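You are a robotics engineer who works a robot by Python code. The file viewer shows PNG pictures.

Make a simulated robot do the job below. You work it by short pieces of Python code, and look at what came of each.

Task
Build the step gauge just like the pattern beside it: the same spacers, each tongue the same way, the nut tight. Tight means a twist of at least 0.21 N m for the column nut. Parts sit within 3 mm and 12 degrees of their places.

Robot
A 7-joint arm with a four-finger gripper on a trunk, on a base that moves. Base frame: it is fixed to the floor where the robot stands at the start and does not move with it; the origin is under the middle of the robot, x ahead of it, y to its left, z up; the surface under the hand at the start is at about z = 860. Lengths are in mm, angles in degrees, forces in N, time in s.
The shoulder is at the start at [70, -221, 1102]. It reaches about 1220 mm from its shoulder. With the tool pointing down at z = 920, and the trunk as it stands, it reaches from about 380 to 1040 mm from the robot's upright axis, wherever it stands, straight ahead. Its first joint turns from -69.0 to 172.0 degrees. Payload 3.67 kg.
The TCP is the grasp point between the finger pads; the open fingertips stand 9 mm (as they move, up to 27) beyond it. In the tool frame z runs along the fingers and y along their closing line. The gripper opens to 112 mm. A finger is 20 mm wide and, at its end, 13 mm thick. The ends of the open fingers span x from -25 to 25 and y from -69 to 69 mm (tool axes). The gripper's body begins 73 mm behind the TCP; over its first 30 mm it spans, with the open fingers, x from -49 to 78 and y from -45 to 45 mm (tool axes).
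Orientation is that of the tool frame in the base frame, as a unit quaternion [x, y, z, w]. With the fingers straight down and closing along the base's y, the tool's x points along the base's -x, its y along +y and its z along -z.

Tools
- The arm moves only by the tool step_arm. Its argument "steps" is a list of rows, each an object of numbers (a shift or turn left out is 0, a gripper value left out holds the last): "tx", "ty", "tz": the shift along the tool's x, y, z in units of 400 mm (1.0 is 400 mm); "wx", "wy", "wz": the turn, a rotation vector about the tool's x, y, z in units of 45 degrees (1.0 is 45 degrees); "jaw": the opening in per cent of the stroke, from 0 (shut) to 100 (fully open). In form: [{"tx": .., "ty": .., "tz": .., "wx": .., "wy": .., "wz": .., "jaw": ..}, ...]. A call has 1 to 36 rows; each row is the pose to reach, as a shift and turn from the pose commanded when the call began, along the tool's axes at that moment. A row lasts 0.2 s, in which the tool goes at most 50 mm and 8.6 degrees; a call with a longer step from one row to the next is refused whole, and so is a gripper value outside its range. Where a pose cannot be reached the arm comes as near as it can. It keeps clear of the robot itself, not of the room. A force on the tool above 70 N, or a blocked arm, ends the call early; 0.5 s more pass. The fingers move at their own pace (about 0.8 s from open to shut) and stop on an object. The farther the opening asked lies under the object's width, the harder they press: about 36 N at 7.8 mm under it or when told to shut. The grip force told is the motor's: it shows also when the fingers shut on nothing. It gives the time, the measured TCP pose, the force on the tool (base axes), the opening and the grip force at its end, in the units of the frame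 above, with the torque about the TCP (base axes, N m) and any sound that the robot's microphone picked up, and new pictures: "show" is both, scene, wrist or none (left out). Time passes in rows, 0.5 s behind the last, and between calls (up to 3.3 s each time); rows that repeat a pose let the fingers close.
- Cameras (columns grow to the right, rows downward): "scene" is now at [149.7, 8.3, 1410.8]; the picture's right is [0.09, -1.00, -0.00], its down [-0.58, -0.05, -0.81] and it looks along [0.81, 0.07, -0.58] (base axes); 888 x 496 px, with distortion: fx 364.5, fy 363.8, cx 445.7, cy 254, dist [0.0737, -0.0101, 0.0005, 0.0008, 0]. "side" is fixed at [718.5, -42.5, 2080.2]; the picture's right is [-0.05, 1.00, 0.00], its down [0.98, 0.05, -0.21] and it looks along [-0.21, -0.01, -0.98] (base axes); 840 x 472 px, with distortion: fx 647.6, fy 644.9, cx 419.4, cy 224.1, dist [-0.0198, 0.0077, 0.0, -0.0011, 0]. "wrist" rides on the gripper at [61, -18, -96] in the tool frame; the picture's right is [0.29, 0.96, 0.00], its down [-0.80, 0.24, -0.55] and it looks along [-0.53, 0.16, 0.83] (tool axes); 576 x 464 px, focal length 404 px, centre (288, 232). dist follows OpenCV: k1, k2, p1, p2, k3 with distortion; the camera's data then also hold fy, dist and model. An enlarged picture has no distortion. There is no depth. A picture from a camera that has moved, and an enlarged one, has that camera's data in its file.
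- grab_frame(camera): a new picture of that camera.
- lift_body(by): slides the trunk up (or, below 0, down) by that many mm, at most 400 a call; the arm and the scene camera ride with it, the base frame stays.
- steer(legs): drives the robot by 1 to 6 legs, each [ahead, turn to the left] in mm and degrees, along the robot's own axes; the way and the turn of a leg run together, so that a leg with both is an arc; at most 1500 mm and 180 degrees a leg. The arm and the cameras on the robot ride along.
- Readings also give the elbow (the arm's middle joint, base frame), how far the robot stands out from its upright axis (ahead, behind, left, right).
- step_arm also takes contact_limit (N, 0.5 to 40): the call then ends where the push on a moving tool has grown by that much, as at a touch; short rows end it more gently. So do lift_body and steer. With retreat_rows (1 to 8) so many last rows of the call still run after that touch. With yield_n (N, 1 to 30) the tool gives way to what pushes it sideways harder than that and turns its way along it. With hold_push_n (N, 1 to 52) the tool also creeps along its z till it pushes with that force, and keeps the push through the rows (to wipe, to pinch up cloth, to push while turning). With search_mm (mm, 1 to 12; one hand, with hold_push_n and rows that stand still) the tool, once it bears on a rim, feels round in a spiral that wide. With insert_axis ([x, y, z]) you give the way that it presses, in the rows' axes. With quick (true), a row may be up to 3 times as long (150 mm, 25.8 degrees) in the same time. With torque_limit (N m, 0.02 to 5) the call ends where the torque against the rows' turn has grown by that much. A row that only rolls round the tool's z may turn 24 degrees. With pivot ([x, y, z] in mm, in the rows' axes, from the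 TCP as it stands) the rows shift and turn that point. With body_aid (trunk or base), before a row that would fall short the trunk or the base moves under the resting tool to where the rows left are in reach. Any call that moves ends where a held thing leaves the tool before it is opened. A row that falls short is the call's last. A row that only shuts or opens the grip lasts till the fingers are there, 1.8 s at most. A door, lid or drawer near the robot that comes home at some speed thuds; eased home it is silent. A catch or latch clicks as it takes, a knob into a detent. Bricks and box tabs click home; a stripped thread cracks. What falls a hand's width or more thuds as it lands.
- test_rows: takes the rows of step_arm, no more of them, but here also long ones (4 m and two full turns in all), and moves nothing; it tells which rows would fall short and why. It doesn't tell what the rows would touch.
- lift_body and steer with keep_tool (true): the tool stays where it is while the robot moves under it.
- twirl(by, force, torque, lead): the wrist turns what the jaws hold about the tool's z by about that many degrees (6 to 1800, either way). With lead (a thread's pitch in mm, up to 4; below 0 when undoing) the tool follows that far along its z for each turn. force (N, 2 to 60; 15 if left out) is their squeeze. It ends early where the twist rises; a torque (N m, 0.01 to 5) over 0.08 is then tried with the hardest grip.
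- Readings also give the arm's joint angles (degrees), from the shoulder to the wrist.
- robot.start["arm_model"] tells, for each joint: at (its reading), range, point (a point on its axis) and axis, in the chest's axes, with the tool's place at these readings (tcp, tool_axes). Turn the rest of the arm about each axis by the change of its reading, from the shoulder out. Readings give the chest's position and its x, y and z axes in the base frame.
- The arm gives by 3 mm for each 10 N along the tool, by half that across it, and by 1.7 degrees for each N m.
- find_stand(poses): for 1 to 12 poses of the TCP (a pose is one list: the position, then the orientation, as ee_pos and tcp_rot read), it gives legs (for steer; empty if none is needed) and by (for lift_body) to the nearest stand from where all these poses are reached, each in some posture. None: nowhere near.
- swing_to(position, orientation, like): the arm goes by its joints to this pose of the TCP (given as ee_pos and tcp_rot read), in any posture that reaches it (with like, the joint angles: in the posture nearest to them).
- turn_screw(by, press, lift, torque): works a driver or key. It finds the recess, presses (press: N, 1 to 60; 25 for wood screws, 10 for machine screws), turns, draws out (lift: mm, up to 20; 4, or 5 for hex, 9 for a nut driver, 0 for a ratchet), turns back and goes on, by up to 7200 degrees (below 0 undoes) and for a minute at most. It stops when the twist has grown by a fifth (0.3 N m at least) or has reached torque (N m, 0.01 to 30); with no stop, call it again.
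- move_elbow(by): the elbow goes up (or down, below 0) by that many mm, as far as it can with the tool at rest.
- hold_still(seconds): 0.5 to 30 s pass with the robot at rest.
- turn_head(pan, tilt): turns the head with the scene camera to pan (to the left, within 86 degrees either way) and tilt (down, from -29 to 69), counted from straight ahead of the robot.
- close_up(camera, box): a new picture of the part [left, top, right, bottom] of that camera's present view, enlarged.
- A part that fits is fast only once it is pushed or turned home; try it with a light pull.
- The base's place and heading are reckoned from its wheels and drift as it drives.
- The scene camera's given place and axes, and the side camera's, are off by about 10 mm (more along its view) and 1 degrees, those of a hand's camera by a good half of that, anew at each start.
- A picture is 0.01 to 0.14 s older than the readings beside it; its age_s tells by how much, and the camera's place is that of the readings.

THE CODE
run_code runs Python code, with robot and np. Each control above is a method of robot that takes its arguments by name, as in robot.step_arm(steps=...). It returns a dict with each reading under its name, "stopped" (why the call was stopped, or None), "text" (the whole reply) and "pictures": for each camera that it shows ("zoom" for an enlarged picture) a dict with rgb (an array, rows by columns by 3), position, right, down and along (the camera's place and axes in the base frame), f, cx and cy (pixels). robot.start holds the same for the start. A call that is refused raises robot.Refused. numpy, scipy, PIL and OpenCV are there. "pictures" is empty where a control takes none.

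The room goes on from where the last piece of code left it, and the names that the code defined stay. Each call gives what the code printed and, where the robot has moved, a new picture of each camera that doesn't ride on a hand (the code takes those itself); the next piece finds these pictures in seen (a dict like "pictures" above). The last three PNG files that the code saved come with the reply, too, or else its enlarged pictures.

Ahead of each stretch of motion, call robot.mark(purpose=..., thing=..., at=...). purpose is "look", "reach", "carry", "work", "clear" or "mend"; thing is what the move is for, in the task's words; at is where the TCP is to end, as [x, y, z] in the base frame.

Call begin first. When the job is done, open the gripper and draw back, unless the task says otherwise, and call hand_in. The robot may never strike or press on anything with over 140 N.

Request:
begin()

```text
The code runs in /workdir/runs/start0.
t: 0.0
ee_pos: [448.6, -581.5, 1305.1]
tcp_rot: [0.0, 1.0, 0.0, 0.0]
ft_force: [-0.4, 0.3, -1.5]
moment: [0.01, 0.0, 0.04]
grip_width: 111.9
gripper_force: 0.0
joint angles: [169.6, -7.1, -54.6, 104.1, 13.0, -75.9, -57.1]
elbow: [186.5, -187.9, 1610.8]
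trunk travel left (down, up): [-550.0, 290.0]
robot x, y, heading: [-0.5, 0.9, 0.0]
stands out: [509.0, 280.0, 300.0, 659.0]
chest position: [0.8, -0.8, 1101.9]
chest axes: [[1.0, 0.0, -0.0001], [0.0, 1.0, 0.0004], [0.0001, -0.0004, 1.0]]
head pan, tilt: [5.1, 35.7]
at 0 s; pictures: scene, side
```

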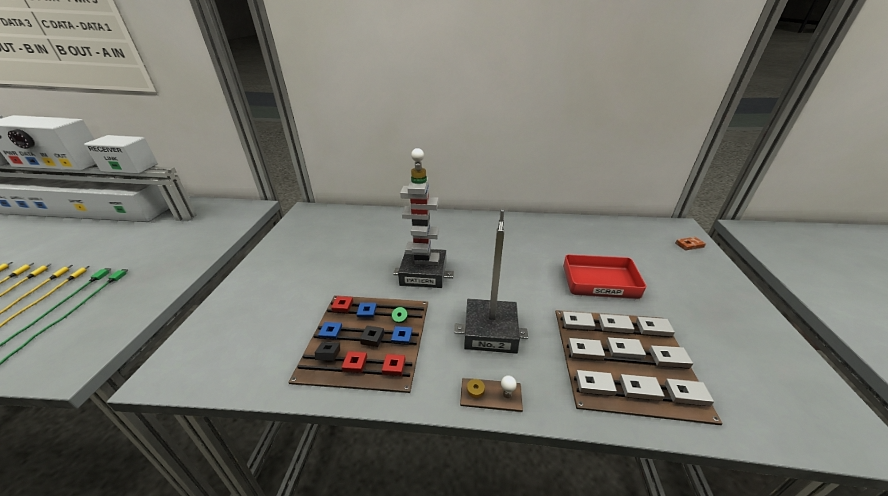

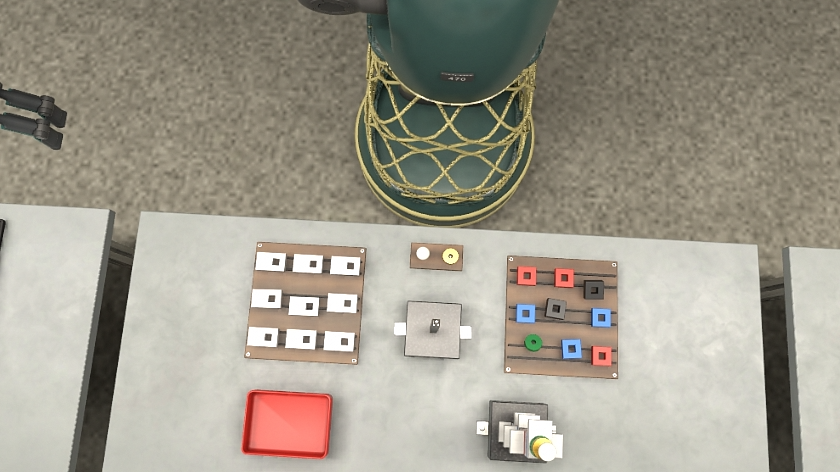

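```python
from PIL import Image
import json
print(robot.start.keys())
print(robot.start['arm_model'])
def sv(p,n):
    Image.fromarray(p['rgb']).save(n)
def info(p):
    return {k:v for k,v in p.items() if k!='rgb'}
for k,p in robot.start['pictures'].items(): print(k,info(p))
r=robot.close_up(camera='scene',box=[350,140,500,300]); zp=r['pictures']['zoom']; print(info(zp),zp['rgb'].shape); sv(zp,'a.png')
r=robot.close_up(camera='scene',box=[280,280,440,400]); zl=r['pictures']['zoom']; sv(zl,'b.png')
r=robot.close_up(camera='scene',box=[545,295,735,435]); zr=r['pictures']['zoom']; sv(zr,'c.png')
```

```text
dict_keys(['stopped', 'text', 't', 'ee_pos', 'tcp_rot', 'ft_force', 'moment', 'grip_width', 'gripper_force', 'joint angles', 'elbow', 'trunk travel left (down, up)', 'robot x, y, heading', 'stands out', 'chest position', 'chest axes', 'head pan, tilt', 'pictures', 'arm_model'])
{'at': [169.6, -7.12, -54.62, 104.15, 12.98, -75.91, -57.15], 'range': [[-66.0, 170.0], [-23.0, 147.0], [-147.0, 147.0], [2.0, 144.0], [-164.0, 164.0], [-115.0, 115.0], [-172.0, 172.0]], 'point': [[69.9, -135.7, 0.1], [69.9, -221.1, 0.2], [97.8, -201.7, 152.4], [184.5, -186.0, 507.5], [276.9, -314.0, 504.7], [448.7, -580.0, 425.3], [448.7, -580.0, 370.3]], 'axis': [[0.0, -1.0, 0.0004], [0.9836, -0.0001, -0.1805], [0.1791, 0.1243, 0.9759], [0.789, 0.5744, -0.218], [0.5261, -0.8149, -0.2432], [-0.8401, -0.5424, 0.0002], [0.0, -0.0003, -1.0]], 'slides': [False, False, False, False, False, False, False], 'tcp': [448.7, -580.0, 203.8], 'tool_axes': [[-1.0, 0.0, 0.0], [0.0, 1.0, -0.0003], [0.0, -0.0003, -1.0]]}
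scene {'position': array([ 149.7,    8.3, 1410.8]), 'right': array([ 8.830e-02, -9.961e-01, -4.000e-04]), 'down': array([-0.5816, -0.0512, -0.8118]), 'along': array([ 0.8087,  0.0719, -0.5839]), 'f': 364.5, 'cx': 445.7, 'cy': 254.0, 'fy': 363.8, 'dist': array([ 0.0737, -0.0101,  0.0005,  0.0008,  0.    ]), 'model': 'radial', 'age_s': 0.022}
wrist {'position': array([ 389.4, -599.2, 1400.8]), 'right': array([-2.882e-01,  9.576e-01,  8.000e-04]), 'down': array([0.7973, 0.2395, 0.5541]), 'along': array([ 0.5304,  0.1603, -0.8325]), 'f': 403.8, 'cx': 288.0, 'cy': 232.0, 'age_s': 0.051}
side {'position': array([ 718.5,  -42.5, 2080.2]), 'right': array([-0.0515,  0.9987,  0.    ]), 'down': array([ 0.9765,  0.0503, -0.2097]), 'along': array([-0.2094, -0.0108, -0.9778]), 'f': 647.6, 'cx': 419.4, 'cy': 224.1, 'fy': 644.9, 'dist': array([-0.0198,  0.0077,  0.    , -0.0011,  0.    ]), 'model': 'radial', 'age_s': 0.041}
{'position': array([ 149.7,    8.3, 1410.8]), 'right': array([ 8.830e-02, -9.961e-01, -4.000e-04]), 'down': array([-0.5816, -0.0512, -0.8118]), 'along': array([ 0.8087,  0.0719, -0.5839]), 'f': 1138.8, 'cx': 508.1, 'cy': 354.5, 'age_s': 0.022} (498, 888, 3)
at 0 s; pictures: a.png, b.png, c.png
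```

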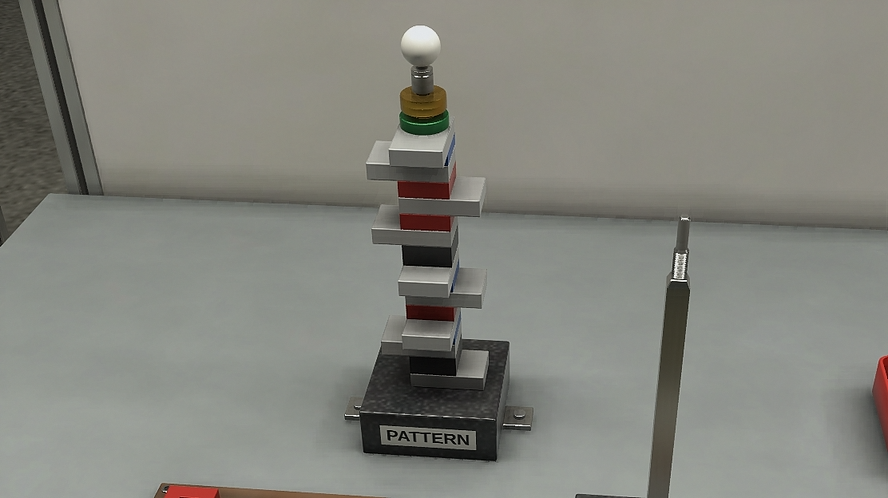

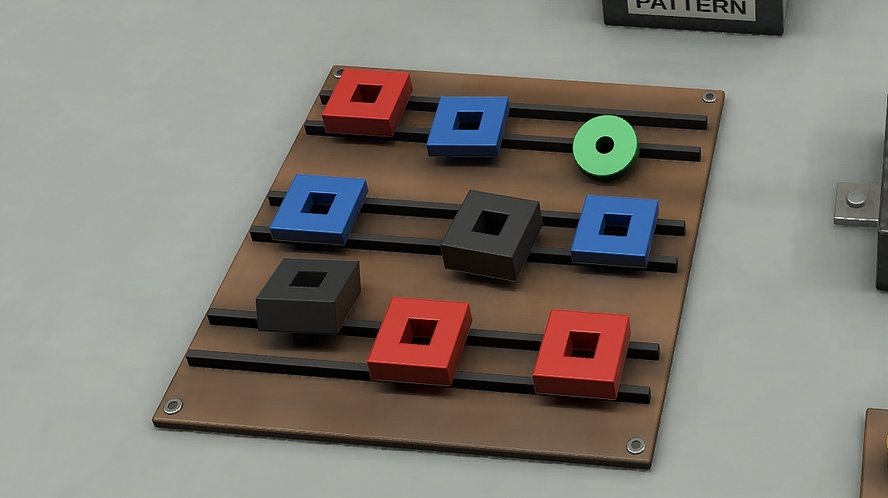

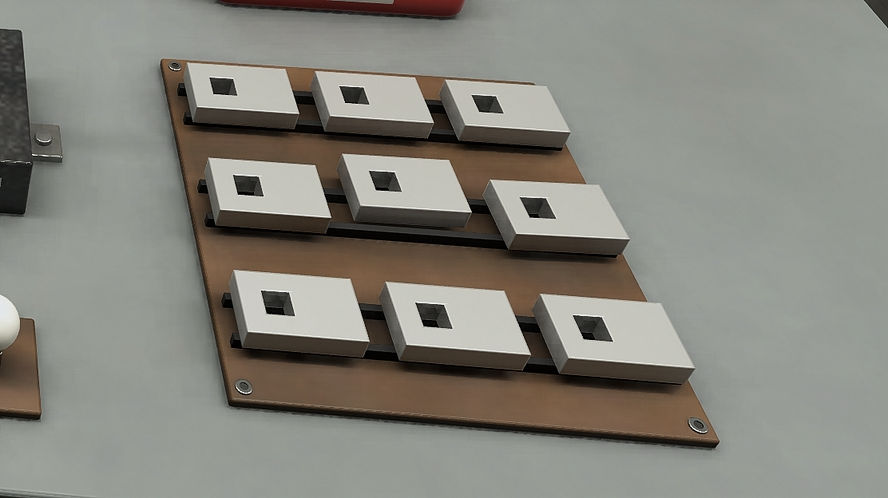

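```python
r=robot.close_up(camera='scene',box=[375,143,465,220]); z1=r['pictures']['zoom']; print(info(z1),z1['rgb'].shape); sv(z1,'a.png')
r=robot.close_up(camera='scene',box=[375,205,465,282]); z2=r['pictures']['zoom']; print(info(z2));sv(z2,'b.png')
r=robot.close_up(camera='side',box=[465,392,585,472]); z3=r['pictures']['zoom']; print(info(z3));sv(z3,'c.png')
```

```text
{'position': array([ 149.7,    8.3, 1410.8]), 'right': array([ 8.830e-02, -9.961e-01, -4.000e-04]), 'down': array([-0.5816, -0.0512, -0.8118]), 'along': array([ 0.8087,  0.0719, -0.5839]), 'f': 2374.3, 'cx': 610.8, 'cy': 719.5, 'age_s': 0.022} (498, 888, 3)
{'position': array([ 149.7,    8.3, 1410.8]), 'right': array([ 8.830e-02, -9.961e-01, -4.000e-04]), 'down': array([-0.5816, -0.0512, -0.8118]), 'along': array([ 0.8087,  0.0719, -0.5839]), 'f': 2357.2, 'cx': 609.6, 'cy': 316.9, 'age_s': 0.022}
{'position': array([ 718.5,  -42.5, 2080.2]), 'right': array([-0.0515,  0.9987,  0.    ]), 'down': array([ 0.9765,  0.0503, -0.2097]), 'along': array([-0.2094, -0.0108, -0.9778]), 'f': 3784.3, 'cx': -200.2, 'cy': -986.9, 'age_s': 0.041}
at 0 s; pictures: a.png, b.png, c.png
```

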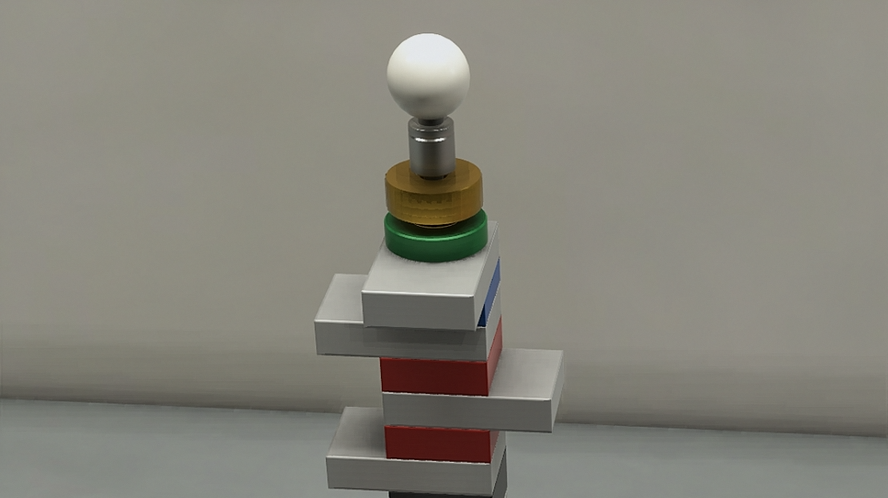

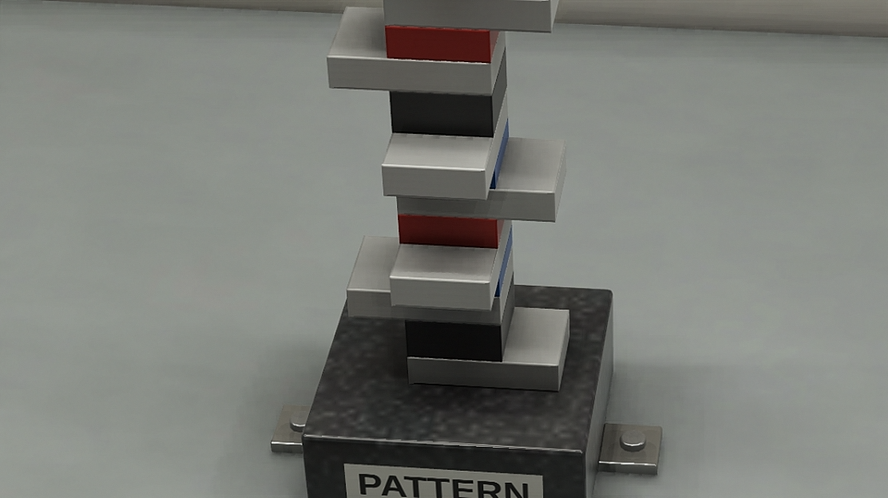

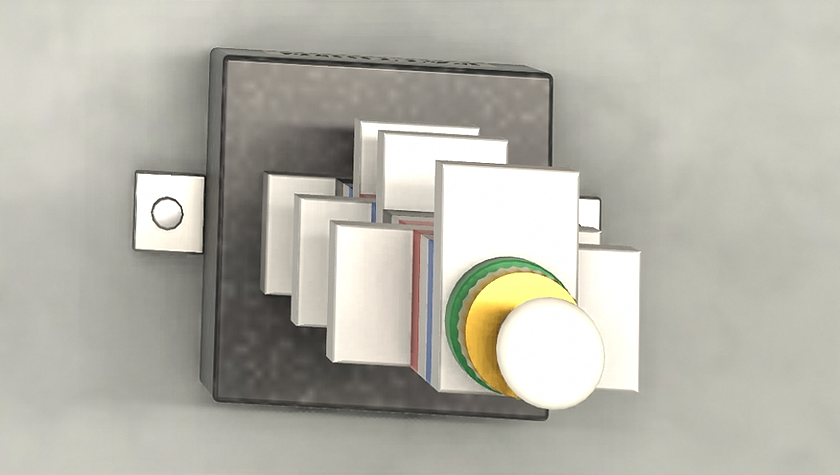

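```python
r=robot.close_up(camera='side',box=[495,250,630,385]); s1=r['pictures']['zoom']; print(info(s1),s1['rgb'].shape); sv(s1,'a.png')
r=robot.close_up(camera='side',box=[235,235,375,370]); s2=r['pictures']['zoom']; print(info(s2));sv(s2,'b.png')
r=robot.close_up(camera='side',box=[380,235,490,365]); s3=r['pictures']['zoom']; print(info(s3));sv(s3,'c.png')
```

```text
{'position': array([ 718.5,  -42.5, 2080.2]), 'right': array([-0.0515,  0.9987,  0.    ]), 'down': array([ 0.9765,  0.0503, -0.2097]), 'along': array([-0.2094, -0.0108, -0.9778]), 'f': 2255.4, 'cx': -80.3, 'cy': -90.6, 'age_s': 0.041} (475, 840, 3)
{'position': array([ 718.5,  -42.5, 2080.2]), 'right': array([-0.0515,  0.9987,  0.    ]), 'down': array([ 0.9765,  0.0503, -0.2097]), 'along': array([-0.2094, -0.0108, -0.9778]), 'f': 2261.1, 'cx': 819.7, 'cy': -38.2, 'age_s': 0.041}
{'position': array([ 718.5,  -42.5, 2080.2]), 'right': array([-0.0515,  0.9987,  0.    ]), 'down': array([ 0.9765,  0.0503, -0.2097]), 'along': array([-0.2094, -0.0108, -0.9778]), 'f': 2349.5, 'cx': 363.0, 'cy': -39.7, 'age_s': 0.041}
at 0 s; pictures: a.png, b.png, c.png
```

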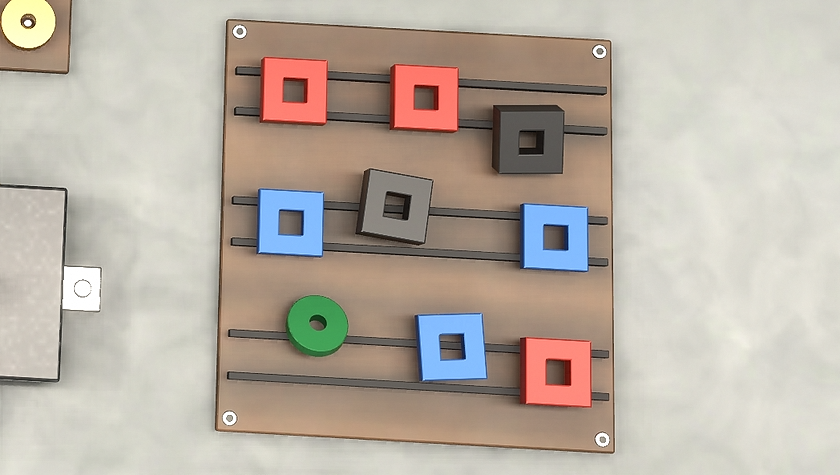

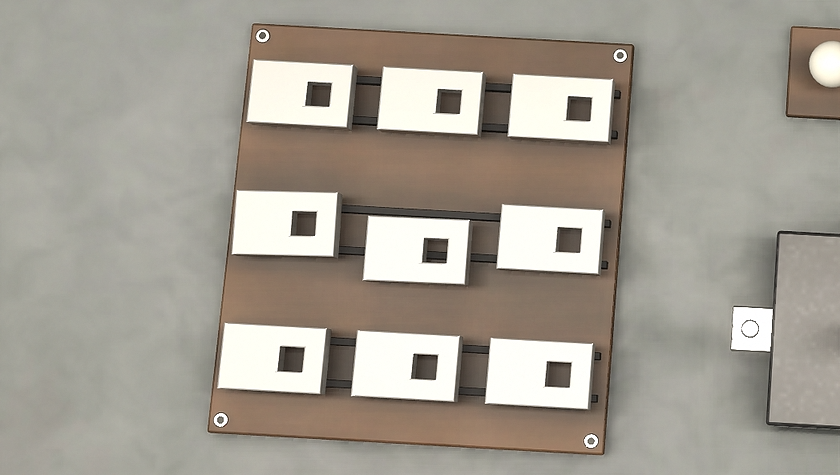

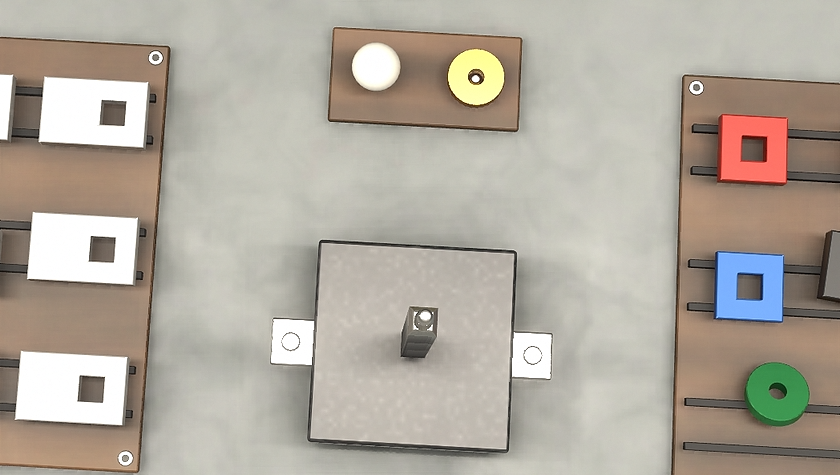

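```python
r=robot.close_up(camera='scene',box=[455,365,530,415]); c1=r['pictures']['zoom']; print(info(c1),c1['rgb'].shape); sv(c1,'a.png')
r=robot.close_up(camera='scene',box=[465,200,535,260]); c2=r['pictures']['zoom']; print(info(c2));sv(c2,'b.png')
r=robot.close_up(camera='scene',box=[555,225,715,305]); c3=r['pictures']['zoom']; print(info(c3));sv(c3,'c.png')
```

```text
{'position': array([ 149.7,    8.3, 1410.8]), 'right': array([ 8.830e-02, -9.961e-01, -4.000e-04]), 'down': array([-0.5816, -0.0512, -0.8118]), 'along': array([ 0.8087,  0.0719, -0.5839]), 'f': 3705.2, 'cx': -25.8, 'cy': -1118.2, 'age_s': 0.022} (498, 888, 3)
{'position': array([ 149.7,    8.3, 1410.8]), 'right': array([ 8.830e-02, -9.961e-01, -4.000e-04]), 'down': array([-0.5816, -0.0512, -0.8118]), 'along': array([ 0.8087,  0.0719, -0.5839]), 'f': 3025.7, 'cx': -4.7, 'cy': 448.2, 'age_s': 0.022}
{'position': array([ 149.7,    8.3, 1410.8]), 'right': array([ 8.830e-02, -9.961e-01, -4.000e-04]), 'down': array([-0.5816, -0.0512, -0.8118]), 'along': array([ 0.8087,  0.0719, -0.5839]), 'f': 2136.6, 'cx': -635.1, 'cy': 185.0, 'age_s': 0.022}
at 0 s; pictures: a.png, b.png, c.png
```

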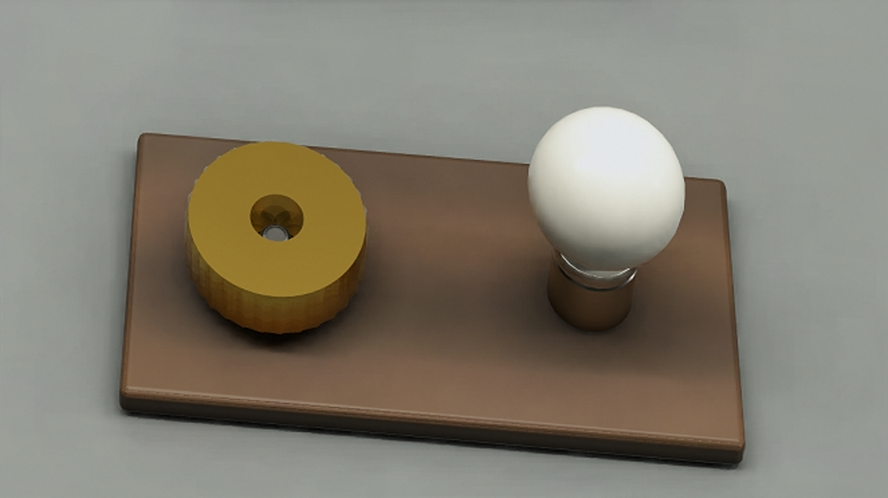

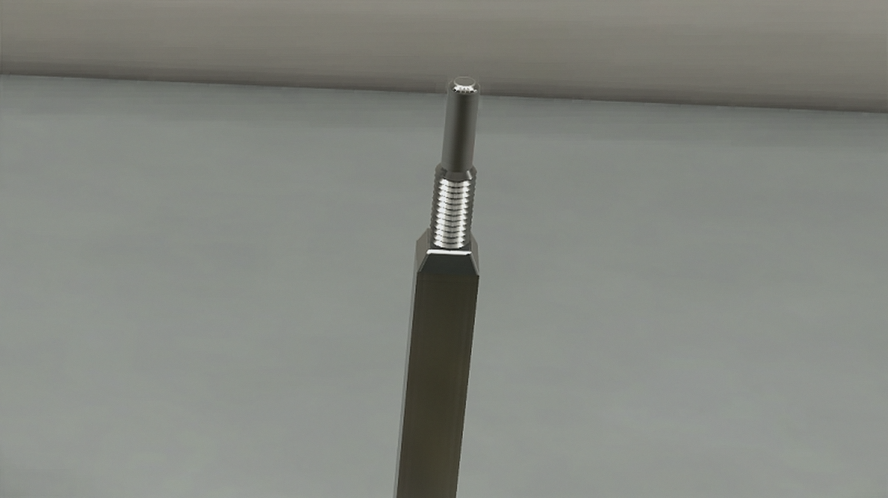

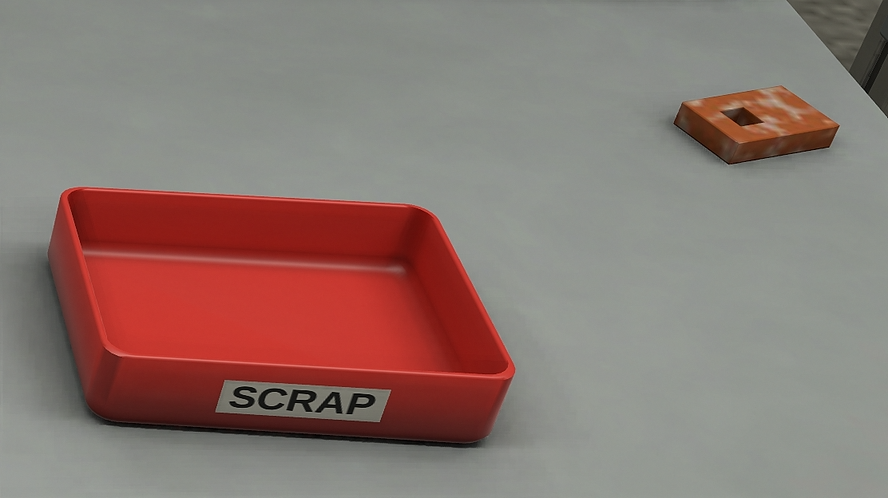

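```python
import cv2
from scipy.spatial.transform import Rotation as Rot
from scipy.optimize import least_squares
def camR(p): return np.array([p['right'],p['down'],p['along']])
def ray(p,u,v):
    fy=p.get('fy',p['f'])
    if 'dist' in p and p['dist'] is not None:
        K=np.array([[p['f'],0,p['cx']],[0,fy,p['cy']],[0,0,1]])
        x,y=cv2.undistortPoints(np.array([[[u,v]]],float),K,np.array(p['dist']))[0,0]
    else: x,y=(u-p['cx'])/p['f'],(v-p['cy'])/fy
    d=camR(p).T@np.array([x,y,1.]); return np.array(p['position'],float),d/np.linalg.norm(d)
def proj(p,X):
    X=np.atleast_2d(X); c=(X-p['position'])@camR(p).T
    fy=p.get('fy',p['f']); x=c[:,0]/c[:,2]; y=c[:,1]/c[:,2]
    if 'dist' in p and p['dist'] is not None:
        k1,k2,p1,p2,k3=p['dist']; r2=x*x+y*y; g=1+k1*r2+k2*r2**2+k3*r2**3
        x,y=x*g+2*p1*x*y+p2*(r2+2*x*x),y*g+p1*(r2+2*y*y)+2*p2*x*y
    return np.c_[p['f']*x+p['cx'],fy*y+p['cy']]
def onz(p,u,v,z):
    o,d=ray(p,u,v); return o+d*(z-o[2])/d[2]
def tri(*obs):
    A=np.zeros((3,3));b=np.zeros(3);R=[ray(*o) for o in obs]
    for o,d in R:
        M=np.eye(3)-np.outer(d,d);A+=M;b+=M@o
    X=np.linalg.solve(A,b)
    return X,[np.linalg.norm(np.cross(X-o,d)) for o,d in R]
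np.set_printoptions(precision=1,suppress=True,linewidth=160)
pts={
'L near-right':((zl,636,445),(s1,239.5,31.5)),
'L near-left':((zl,173,406),(s1,599.5,51)),
'L far-right':((zl,709.5,97),(s1,229.5,418)),
'L far-left':((zl,338,73),(s1,602.5,439.5)),
'R near-left':((zr,243.5,387),(s2,620,55.5)),
'R near-right':((zr,697.5,425),(s2,262.5,35.5)),
'R far-left':((zr,175,66),(s2,591,441)),
'col top':((c2,464,81),(s3,425,316.5)),
'nut top':((c1,277,216),(s3,476,77.5)),
'ball':((c1,606,187),(s3,376,66.5)),
'pat ball':((z1,428.5,76),(z3,550.5,353)),
'red nr':((zl,582.5,344),(s1,295,90)),
'red nm':((zl,420,331),(s1,426,98)),
'blue mr':((zl,617,224),(s1,291,222.5)),
'tongue nl':((zr,277,303),(s2,579,108.5)),
'tongue nr':((zr,593,328),(s2,318,94)),
'tongue fl':((zr,223,87),(s2,558.5,374.5)),
}
for k,v in pts.items():
    X,e=tri(*v); print(k,X,np.array(e))
w=robot.grab_frame(camera='wrist')['pictures']['wrist']; sv(w,'a.png')
r=robot.close_up(camera='side',box=[0,60,120,170]); sv(r['pictures']['zoom'],'b.png')
r=robot.close_up(camera='scene',box=[440,200,550,360]); c4=r['pictures']['zoom']; sv(c4,'c.png')
```

```text
L near-right [517.5 114.8 863.2] [7. 7.]
L near-left [519.3 311.8 861.5] [6.5 6.5]
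L far-right [723.2 113.2 864.1] [7.6 7.6]
L far-left [725.3 310.5 862.7] [6.5 6.5]
R near-left [ 514.  -169.   866.4] [7.5 7.5]
R near-right [ 511.9 -363.5  868.5] [7.5 7.5]
R far-left [ 719.9 -170.7  865.9] [8.2 8.2]
col top [ 659.1  -27.9 1134.4] [7.2 7.2]
nut top [519.4  -1.4 877.7] [7.3 7.3]
ball [518.5 -53.4 893.8] [7.3 7.3]
pat ball [ 830.1  130.7 1153.8] [7.3 7.3]
red nr [550.9 142.4 881.8] [7.1 7.1]
red nm [552.  212.7 880.8] [6.9 6.9]
blue mr [620.9 141.5 878.3] [7.6 7.6]
tongue nl [ 546.7 -186.9  885. ] [7.5 7.5]
tongue nr [ 545.2 -326.3  886.4] [7.7 7.7]
tongue fl [ 686.7 -188.1  884. ] [8.1 8.1]
at 0 s; pictures: a.png, b.png, c.png
```

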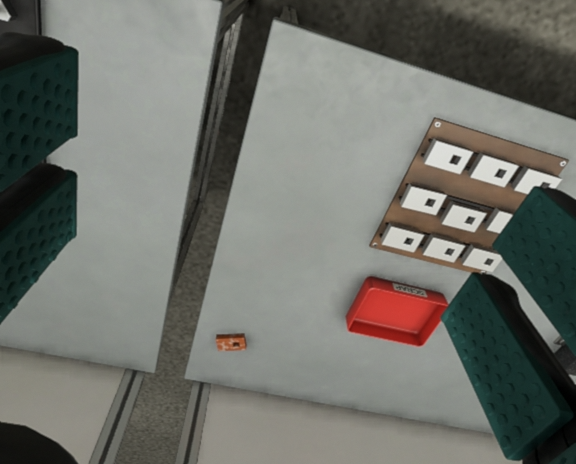

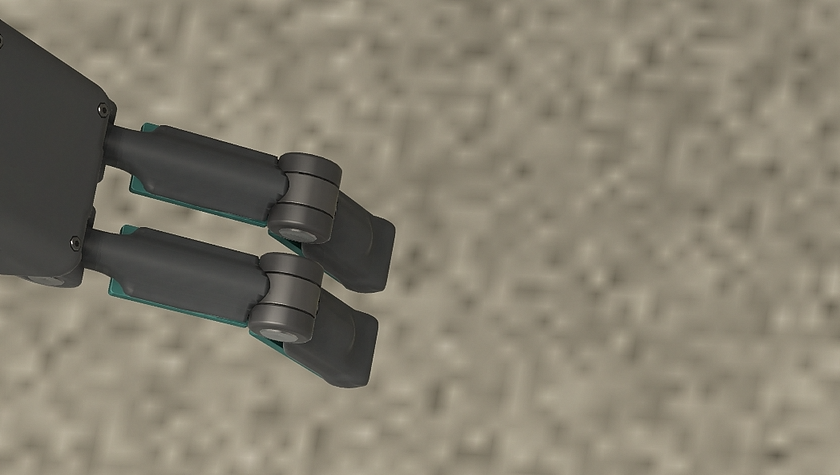

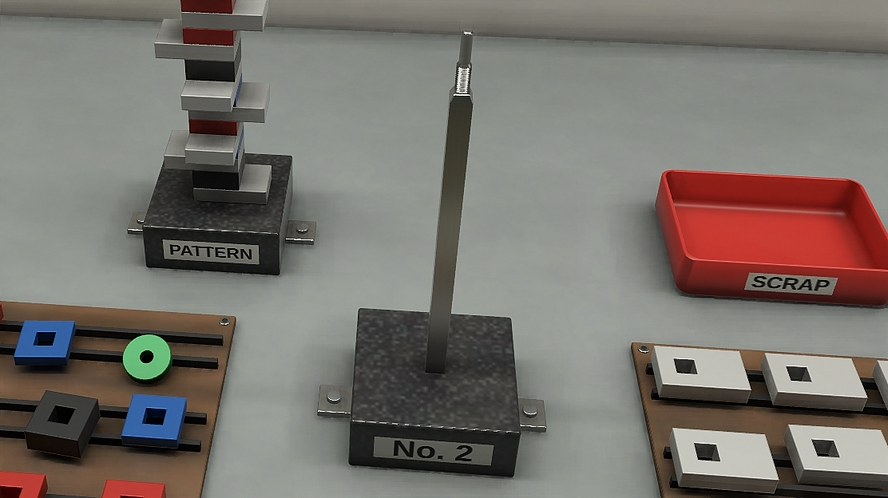

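```python
AM=robot.start['arm_model']
q0=np.array(AM['at']);QR=np.array(AM['range']);JP=np.array(AM['point']);JA=np.array(AM['axis']);JA/=np.linalg.norm(JA,axis=1)[:,None]
TCP0=np.array(AM['tcp']);TA=np.array(AM['tool_axes']).T
def fk(q,chest=np.array([0.8,-0.8,1101.9])):
    R=np.eye(3);t=np.zeros(3);P=[]
    for i in range(7):
        P.append(R@JP[i]+t+chest)
        Ri=Rot.from_rotvec(JA[i]*np.radians(q[i]-q0[i])).as_matrix()
        t=R@(JP[i]-Ri@JP[i])+t;R=R@Ri
    return R@TCP0+t+chest,R@TA,np.array(P)
def Rtool(yaw,th):
    # hand points along heading yaw, leaning th from straight down, camera side up/forward
    f=np.array([np.cos(np.radians(yaw)),np.sin(np.radians(yaw)),0]);u=np.array([0,0,1.])
    s,c=np.sin(np.radians(th)),np.cos(np.radians(th))
    z=f*s-u*c;x=f*c+u*s
    return np.c_[x,np.cross(z,x),z]
def ik(p,R,qi,chest=np.array([0.8,-0.8,1101.9]),w=0.02):
    def res(q):
        pp,RR,_=fk(q,chest)
        return np.r_[pp-p,np.degrees(Rot.from_matrix(RR@R.T).as_rotvec())*3,(q-qi)*w]
    s=least_squares(res,np.clip(qi,QR[:,0]+1,QR[:,1]-1),bounds=(QR[:,0],QR[:,1]))
    return s.x,np.linalg.norm(s.fun[:6])
print(fk(q0))
rng=np.random.default_rng(0)
tests={'tongue +y':([620,-215,910],90,58),'tongue far r +y':([687,-350,910],90,58),'col +y low':([659,-45,935],90,58),'col +y top':([659,-45,1180],90,58),
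'col +x low':([640,-28,950],0,58),'col +x top':([640,-28,1180],0,58),'col -y low':([659,-10,960],-90,58),'col -y top':([659,-10,1180],-90,58),
'tongue -y':([546,-320,910],-90,58),'spacer near':([545,142,910],0,58),'spacer near l':([545,283,910],0,58),'spacer far l':([685,283,910],0,58)}
for k,(p,yw,th) in tests.items():
    print(k)
    out=[]
    for n in range(14):
        qi=q0 if n==0 else rng.uniform(QR[:,0],QR[:,1])
        q,e=ik(np.array(p,float),Rtool(yw,th),qi,w=0.002)
        if e<1: out.append(q)
    for q in out[:5]: print('   ',q,fk(q)[2][3])
```

```text
(array([ 449.5, -580.8, 1305.7]), array([[-1.,  0.,  0.],
       [ 0.,  1., -0.],
       [ 0., -0., -1.]]), array([[  70.7, -136.5, 1102. ],
       [  70.7, -221.9, 1102.1],
       [  98.6, -202.5, 1254.3],
       [ 185.3, -186.8, 1609.4],
       [ 277.7, -314.8, 1606.6],
       [ 449.5, -580.8, 1527.2],
       [ 449.5, -580.8, 1472.2]]))
tongue +y
    [135.2  -0.7 -22.7 117.4  71.1 -79.5  15.4] [ 461.  -229.7 1447.6]
    [ 140.    48.6   12.3  117.4 -164.    40.5 -120.5] [ 323.2 -606.4 1347.3]
    [ 142.1   29.6   -2.3  117.4 -135.6   51.  -145.2] [ 376.9 -480.2 1435.7]
    [ 68.5  72.9 106.  117.4 -47.8 -53.3 115.7] [ 248.3 -708.5 1043.1]
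    [ 140.    48.6   12.3  117.4 -164.    40.5 -120.5] [ 323.2 -606.4 1347.3]
tongue far r +y
    [129.5   8.2 -29.2 100.5  63.1 -87.   20.7] [ 486.3 -313.6 1403.2]
    [138.9  37.   -4.7 100.5  31.5 -62.8  43.3] [ 370.1 -537.  1389.9]
    [122.2  68.8  40.6 100.5 162.3  58.3 -95.7] [ 263.3 -698.1 1190.7]
    [ 59.8  73.  118.4 100.5 136.7  69.3 -75.2] [ 237.3 -709.9 1025.5]
    [132.3  13.7 -24.2 100.5  57.7 -81.2  24.1] [ 464.1 -359.6 1415.1]
col +y low
    [139.2  -9.6  -8.2 116.4  82.  -72.3  24.8] [ 433.4 -139.9 1467.4]
    [ 127.7   40.1   34.2  116.4 -164.    27.8 -108.7] [ 414.3 -540.9 1329.9]
    [113.2  50.5  54.9 116.4 -22.1 -28.7 104.7] [ 404.1 -604.2 1222.5]
    [ 43.9  41.5 143.7 116.4 -81.1 -70.8 145.6] [ 372.1 -550.5  831.9]
    [ 73.5  55.1 104.4 116.4 -62.1 -46.7 136.3] [ 386.4 -628.2 1018. ]
col +y top
    [159.4 -15.1 -13.1 112.1  75.4 -86.3  47.5] [ 281.2  -93.9 1561.5]
    [106.7  54.   92.1 112.1 -41.7 -51.5 140.7] [ 391.5 -621.1 1199.8]
    [ 87.8  51.1 116.1 112.1 125.   61.  -29.2] [ 423.2 -605.9 1104.9]
    [ -33.9  138.3 -140.1  112.1    6.2  -41.6   99.8] [ 319.  -550.2 1421.8]
    [ 84.6  50.  120.3 112.1 122.8  63.1 -27.6] [ 429.3 -599.9 1086.8]
col +x low
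    [146.6  -2.3  28.9 137.9  36.1  55.3 159.1] [ 382.8 -183.2 1517.8]
    [126.7  22.6  48.5 137.9  38.5  76.3 129.6] [ 478.5 -396.7 1375.8]
    [ 88.3  37.   86.5 137.9  28.5  98.2  97.6] [ 507.7 -505.8 1087.3]
    [ 67.3  34.9 107.4 137.9  19.6 105.7  80.5] [ 486.7 -490.9  939.7]
    [ 79.6  36.9  95.2 137.9  25.2 101.6  90.9] [ 501.8 -505.1 1026.5]
col +x top
    [ 170.     9.8   34.5  132.6 -110.9  -38.2  -58.2] [ 189.9 -289.4 1605.1]
    [ -38.6  147.  -115.2  132.6 -114.3  -73.3  -75.5] [ 366.  -477.2 1447.4]
    [ 86.6  30.1 121.7 132.6  44.8 115.   76.7] [ 536.4 -456.  1093.7]
    [ 170.     9.8   34.5  132.6 -110.9  -38.2  -58.2] [ 189.9 -289.4 1605.1]
    [ 87.3  30.5 120.9 132.6  45.3 114.5  77.2] [ 535.1 -458.7 1098.9]
col -y low
    [139.7 -23.   26.   98.  -45.7 -82.3 -29.4] [ 401.2   -3.8 1441.1]
    [116.8   3.5  56.3  98.  105.9 115.  169.4] [ 544.9 -222.9 1318.6]
    [139.7 -23.   26.   98.  -45.7 -82.3 -29.4] [ 401.2   -3.8 1441.1]
    [118.8   2.   53.8  98.  107.7 112.4 168.5] [ 537.4 -210.8 1334.2]
col -y top
    [158.1 -23.   24.1  93.7 -38.2 -90.5 -49.8] [ 278.1   -4.8 1528.2]
    [142.2  -1.4  48.3  93.8 120.2 112.2 149.3] [ 408.3 -181.3 1497.2]
    [158.1 -23.   24.1  93.7 -38.2 -90.5 -49.8] [ 278.1   -4.8 1528.2]
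    [ 139.9    0.4   51.2   93.7  -61.9 -115.   -29.1] [ 423.1 -197.3 1485.4]
    [ 139.9    0.4   51.2   93.7  -61.9 -115.   -29.1] [ 423.1 -197.3 1485.4]
tongue -y
    [143.7 -23.   -0.5 130.1 -60.3 -44.7 -22.3] [ 383.6  -18.9 1466.2]
    [119.   39.1  46.3 130.1  84.9 115.  172. ] [ 450.8 -528.9 1283.8]
    [ -54.4  147.  -142.2  130.1  -91.6 -106.4   -7.2] [ 451.9 -486.2 1339.7]
    [ 119.    39.    46.2  130.1  -95.1 -115.    -7.7] [ 451.2 -528.3 1284. ]
    [119.   39.1  46.3 130.1  84.9 115.  172. ] [ 450.8 -528.9 1283.8]
spacer near
    [ 147.   -21.6   47.3  132.7 -122.4  -61.   -16.6] [ 349.2   -5.  1485.7]
    [ 91.5   9.4  78.6 132.8  33.7 112.3 117.4] [ 589.6 -271.8 1108.2]
    [   2.2  -23.   133.2  132.8  131.1  -93.1 -166.8] [113.9   5.6 635. ]
    [  27.8   -3.4  121.9  132.8  149.9 -115.  -140.1] [ 328.9 -159.8  653.4]
    [ 86.8  10.2  81.9 132.8  30.1 115.  112.8] [ 587.8 -278.6 1067.7]
spacer near l
    [ 135.3  -23.    57.8  117.1 -113.8  -72.2  -32.8] [ 412.8    9.9 1419.9]
    [ 85.9  -5.   83.6 117.1  31.5 115.  111.8] [ 584.  -140.3 1060.8]
    [ 15.6 -23.  122.2 117.1 -47.8 101.9  31.9] [214.7   9.6 657.6]
    [ 106.6   -9.6   71.4  117.1 -130.7 -100.2  -50.2] [ 559.9 -100.8 1235.5]
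    [ 85.9  -5.   83.6 117.1  31.5 115.  111.8] [ 584.  -140.3 1060.8]
spacer far l
    [ 134.7  -23.    46.1  105.4 -115.6  -57.8  -39.3] [ 421.4    5.7 1413.5]
    [  37.1  -13.8  125.4  105.4  154.6 -102.5 -134.2] [388.3 -69.2 717.8]
    [  73.4    0.2   95.7  105.4 -164.  -106.1  -91.3] [ 570.3 -187.6  957. ]
    [  37.2  -13.7  125.3  105.4  154.7 -102.6 -134.1] [389.  -69.8 718.2]
    [ 134.7  -23.    46.1  105.4 -115.6  -57.8  -39.3] [ 421.4    5.7 1413.5]
at 0 s; pictures: none, as the robot has not moved
```

```python
def Rq(q): return Rot.from_quat(q).as_matrix()
def mkrows(poses,p0,R0,jaw=None):
    rows=[]
    for i,(p,R) in enumerate(poses):
        t=R0.T@(np.array(p,float)-p0)/400; w=np.degrees(Rot.from_matrix(R0.T@R).as_rotvec())/45
        d=dict(tx=float(t[0]),ty=float(t[1]),tz=float(t[2]),wx=float(w[0]),wy=float(w[1]),wz=float(w[2]))
        if jaw is not None:
            j=jaw[i] if hasattr(jaw,'__len__') else jaw
            if j is not None: d['jaw']=float(j)
        rows.append(d)
    return rows
P0=np.array(robot.start['ee_pos']);R0=Rq(robot.start['tcp_rot'])
def T(seq):
    r=robot.test_rows(steps=mkrows([(np.array(s[:3],float),Rtool(s[3],s[4])) for s in seq],P0,R0)); return r
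print(Rtool(180,0),R0)
r=T([(520,-420,1150,120,35),(620,-215,910,90,58),(620,-150,1180,90,58),(659,-45,1180,90,58),(659,-45,935,90,58),(659,-120,990,90,58),(560,-60,1050,45,58),(545,142,1000,0,58),(545,142,910,0,58)])
print(r)
```

```text
[[-1.  0. -0.]
 [ 0.  1.  0.]
 [ 0.  0. -1.]] [[-1.  0.  0.]
 [ 0.  1.  0.]
 [ 0.  0. -1.]]
{'stopped': None, 'text': 'would fall short: row 7 (row 7: joint 4 at its end (1 is at the shoulder); short by 12.0 mm and 4.0 degrees; another posture of the arm reaches the last pose; with body_aid the robot looks for a place from which the rows are in reach)', 'would fall short': 'row 7 (row 7: joint 4 at its end (1 is at the shoulder); short by 12.0 mm and 4.0 degrees; another posture of the arm reaches the last pose; with body_aid the robot looks for a place from which the rows are in reach)', 'pictures': {}}
at 0 s; pictures: scene, side
```

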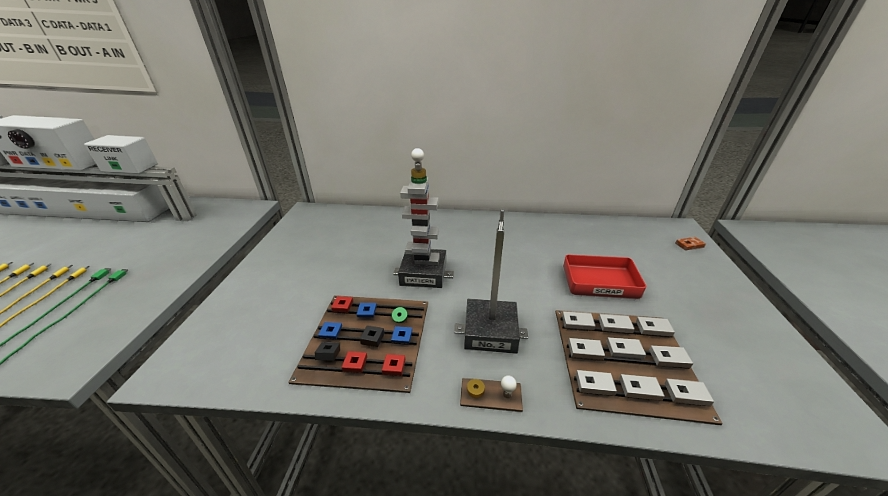

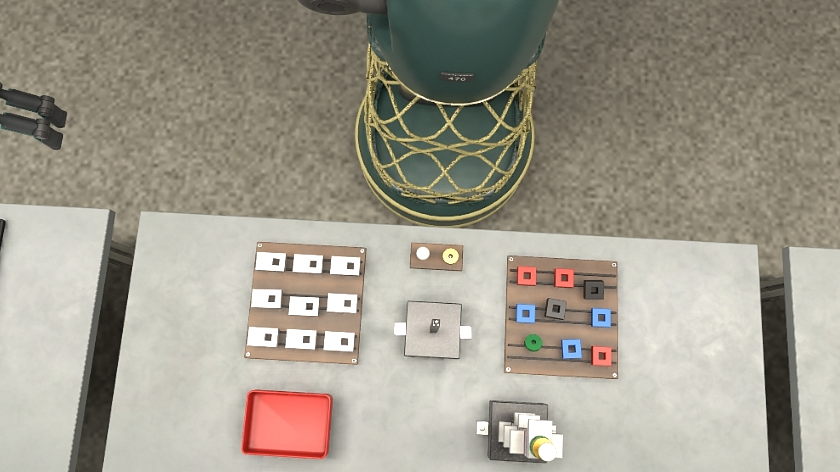

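```python
def T2(seq,back=0,up=0,turn=0,left=0):
    Rz=Rot.from_euler('z',-turn,degrees=True).as_matrix()
    poses=[(Rz@(np.array(s[:3],float)+[back,-left,-up]),Rz@Rtool(s[3],s[4])) for s in seq]
    try: return robot.test_rows(steps=mkrows(poses,P0,R0))['text']
    except robot.Refused as e: return 'REF '+str(e)
A=[(520,-420,1150,120,35),(620,-215,910,90,58),(659,-100,1180,90,58),(659,-45,1180,90,58),(659,-45,935,90,58),(645,-90,980,90,58),(570,-40,1030,45,58),(545,142,1000,0,58),(545,283,910,0,58),(600,100,1180,0,58),(640,-28,1180,0,58),(640,-28,950,0,58),(580,-60,1000,10,58),(546,-200,980,80,58),(546,-200,910,90,58)]
B=[(520,-420,1150,120,35),(546,-200,910,90,58),(560,-150,1100,45,58),(620,-60,1180,0,58),(640,-20,1180,-45,58),(659,-10,1180,-90,58),(659,-10,960,-90,58),(640,60,1000,-70,58),(620,142,980,0,58),(620,142,910,0,58)]
C=[(520,-420,1150,120,35),(546,-200,1000,45,58),(546,-200,1000,0,58),(546,-200,1000,-45,58),(546,-170,910,-90,58),(560,-150,1100,-45,58),(620,-60,1180,0,58),(640,-40,1180,45,58),(659,-45,1180,90,58),(659,-45,960,90,58)]
for back,up in [(0,0),(0,150),(100,0),(150,0),(150,150),(200,0),(200,150),(250,100),(300,0),(150,-150)]:
    print(back,up)
    for n,S in zip('ABC',(A,B,C)): print('   ',n,T2(S,back,up)[:260])
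```

```text
0 0
    A would fall short: row 7, 13, 14 (row 7: joint 4 at its end (1 is at the shoulder); short by 6.0 mm and 2.0 degrees; another posture of the arm reaches the last pose; with body_aid the robot looks for a place from which the rows are in reach)
    B would fall short: row 3 (row 3: the arm would meet the robot's body; short by 6.0 mm and 1.0 degrees; another posture of the arm reaches the last pose; with body_aid the robot looks for a place from which the rows are in reach)
    C would fall short: row 2, 3, 4 (row 2: joint 4 at its end (1 is at the shoulder); short by 19.0 mm and 5.0 degrees; another posture of the arm reaches the last pose; with body_aid the robot looks for a place from which the rows are in reach)
0 150
    A would fall short: row 13, 14 (row 13: joint 3, 7 at its end (1 is at the shoulder); short by 15.0 mm and 53.0 degrees; another posture of the arm reaches the last pose; with body_aid the robot looks for a place from which the rows are in reach)
    B would fall short: row 3 (row 3: joint 4 at its end (1 is at the shoulder); short by 23.0 mm and 5.0 degrees; another posture of the arm reaches the last pose; with body_aid the robot looks for a place from which the rows are in reach)
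    C would fall short: row 3, 4 (row 3: joint 4 at its end (1 is at the shoulder); short by 1.0 mm and 58.0 degrees; another posture of the arm reaches the last pose; with body_aid the robot looks for a place from which the rows are in reach)
100 0
    A would fall short: row 13, 14 (row 13: joint 3, 7 at its end (1 is at the shoulder); short by 14.0 mm and 54.0 degrees; another posture of the arm reaches the last pose; with body_aid the robot looks for a place from which the rows are in reach)
    B every row is in reach
    C every row is in reach
150 0
    A would fall short: row 13, 14 (row 13: joint 3, 7 at its end (1 is at the shoulder); short by 13.0 mm and 51.0 degrees; another posture of the arm reaches the last pose; with body_aid the robot looks for a place from which the rows are in reach)
    B every row is in reach
    C every row is in reach
150 150
    A would fall short: row 13, 14 (row 13: joint 3, 7 at its end (1 is at the shoulder); short by 13.0 mm and 44.0 degrees; another posture of the arm reaches the last pose; with body_aid the robot looks for a place from which the rows are in reach)
    B every row is in reach
    C every row is in reach
200 0
    A every row is in reach
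    B every row is in reach
    C every row is in reach
200 150
    A would fall short: row 13, 14 (row 13: joint 3, 7 at its end (1 is at the shoulder); short by 12.0 mm and 41.0 degrees; another posture of the arm reaches the last pose; with body_aid the robot looks for a place from which the rows are in reach)
    B every row is in reach
    C every row is in reach
250 100
    A would fall short: row 13, 14 (row 13: joint 3, 7 at its end (1 is at the shoulder); short by 10.0 mm and 39.0 degrees; another posture of the arm reaches the last pose; with body_aid the robot looks for a place from which the rows are in reach)
    B every row is in reach
    C every row is in reach
300 0
    A every row is in reach
    B every row is in reach
    C every row is in reach
150 -150
    A every row is in reach
    B would fall short: row 3 (row 3: the arm would meet the robot's body; short by 4.0 mm and 1.0 degrees; another posture of the arm reaches the last pose; with body_aid the robot looks for a place from which the rows are in reach)
    C every row is in reach
at 0 s; pictures: scene, side
```

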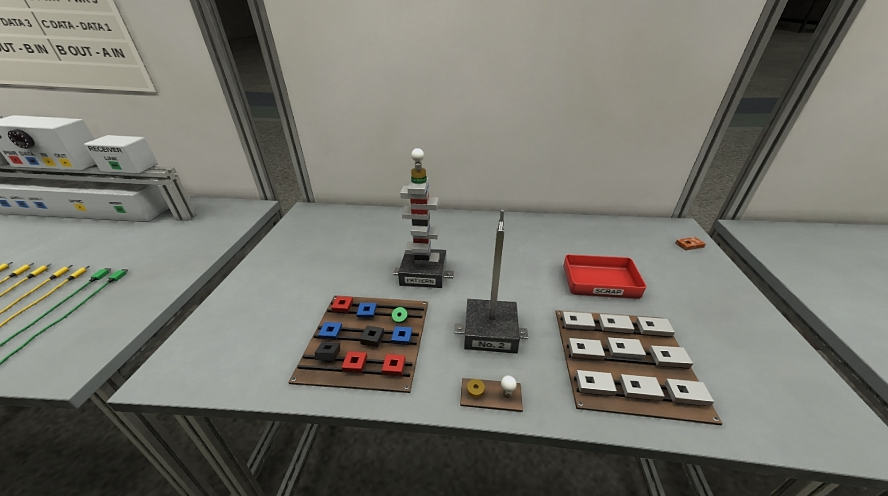

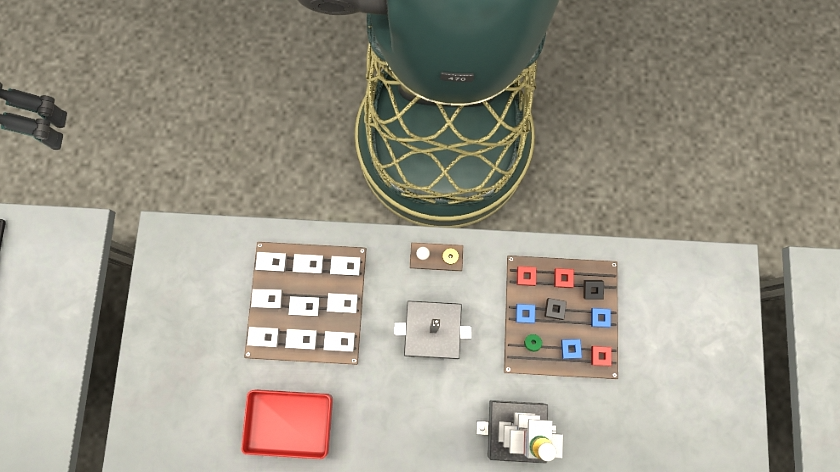

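```python
st=[(520,-420,1150,120,35)]
D=st+[(546,-200,910,90,58),(659,-45,1180,90,58),(659,-45,935,90,58),(645,-90,980,90,58),(570,-40,1030,45,58),(565,283,980,0,40),(565,283,910,0,40),(640,-28,1180,0,58),(640,-28,950,0,58),(580,-60,1000,10,58),(546,-200,980,80,58),(546,-340,910,90,58),(659,-45,1180,90,58)]
E=st+[(546,-200,910,90,58),(620,-60,1180,0,58),(659,-10,1180,-90,58),(659,-10,960,-90,58),(640,60,1000,-70,58),(685,283,980,0,58),(685,283,910,0,58),(640,-28,1180,0,58),(640,-28,950,0,58),(580,-60,1000,10,58),(546,-200,980,80,58),(687,-340,910,90,58),(640,-28,1180,0,58)]
F=st+[(640,-28,1180,0,58),(640,-28,1100,0,58),(560,0,1100,0,30),(519,0,1000,0,0),(519,0,890,0,0),(560,-10,1200,0,0),(659,-28,1200,0,0),(659,-28,1120,0,0),(659,-28,1120,60,0),(659,-28,1120,-60,0),(659,-28,1250,0,0)]
G=st+[(640,-28,1180,0,58),(640,-28,950,0,58),(570,-60,1000,-10,58),(546,-170,980,-80,58),(546,-300,910,-90,58),(560,-150,1100,0,58),(659,-45,1180,90,58),(659,-45,960,90,58),(645,-90,980,90,58),(570,-40,1030,45,58),(620,212,980,0,75),(620,212,910,0,75)]
for back,up in [(200,0),(250,0),(300,0),(350,0),(250,-80),(300,-80),(300,80)]:
    print(back,up)
    for n,S in zip('DEFG',(D,E,F,G)): print('   ',n,T2(S,back,up)[:150])
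```

```text
200 0
    D every row is in reach
    E every row is in reach
    F would fall short: row 5, 6, 7, 8, 9, 10, 12 (row 5: the arm would meet the robot's body; short by 6.0 mm and 21.0 degrees; another posture of the arm 
    G would fall short: row 12, 13 (row 12: joint 7 at its end (1 is at the shoulder); short by 86.0 mm and 103.0 degrees; another posture of the arm reache
250 0
    D every row is in reach
    E every row is in reach
    F would fall short: row 5, 6, 7, 8, 9, 10, 12 (row 5: the arm would meet the robot's body; short by 7.0 mm and 22.0 degrees; another posture of the arm 
    G every row is in reach
300 0
    D every row is in reach
    E would fall short: row 14 (row 14: the arm is stretched; short by 373.0 mm and 249.0 degrees; another posture of the arm reaches the last pose; with bo
    F would fall short: row 5, 6, 7, 8, 9, 10, 12 (row 5: the arm would meet the robot's body; short by 6.0 mm and 18.0 degrees; another posture of the arm 
    G would fall short: row 8, 9 (row 8: joint 6 at its end (1 is at the shoulder); short by 68.0 mm and 114.0 degrees; another posture of the arm reaches t
350 0
    D every row is in reach
    E would fall short: row 4, 5, 13, 14 (row 4: joint 2 at its end (1 is at the shoulder); short by 7.0 mm and 9.0 degrees; another posture of the arm reac
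    F would fall short: row 5, 6, 7, 8, 9, 12 (row 5: the arm would meet the robot's body; short by 5.0 mm and 16.0 degrees; the last pose is in reach with 
    G would fall short: row 8, 9, 10, 11, 12 (row 8: joint 6 at its end (1 is at the shoulder); short by 80.0 mm and 135.0 degrees; another posture of the a
250 -80
    D every row is in reach
    E every row is in reach
    F would fall short: row 5, 6, 7, 8, 9, 10, 12 (row 5: the arm would meet the robot's body; short by 6.0 mm and 19.0 degrees; another posture of the arm 
    G would fall short: row 8, 9, 10 (row 8: joint 6 at its end (1 is at the shoulder); short by 67.0 mm and 113.0 degrees; another posture of the arm reach
300 -80
    D every row is in reach
    E would fall short: row 14 (row 14: the arm is stretched; short by 376.0 mm and 250.0 degrees; another posture of the arm reaches the last pose; with bo
    F would fall short: row 5, 6, 7, 8, 9, 10, 12 (row 5: the arm would meet the robot's body; short by 6.0 mm and 19.0 degrees; the last pose is in reach w
    G would fall short: row 8, 9, 10, 11, 12 (row 8: joint 6 at its end (1 is at the shoulder); short by 78.0 mm and 130.0 degrees; another posture of the a
300 80
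    D every row is in reach
    E would fall short: row 14 (row 14: the arm is stretched; short by 381.0 mm and 255.0 degrees; another posture of the arm reaches the last pose; with bo
    F would fall short: row 5, 6, 7, 8, 9, 10, 12 (row 5: the arm would meet the robot's body; short by 6.0 mm and 17.0 degrees; another posture of the arm 
    G every row is in reach
at 0 s; pictures: scene, side
```

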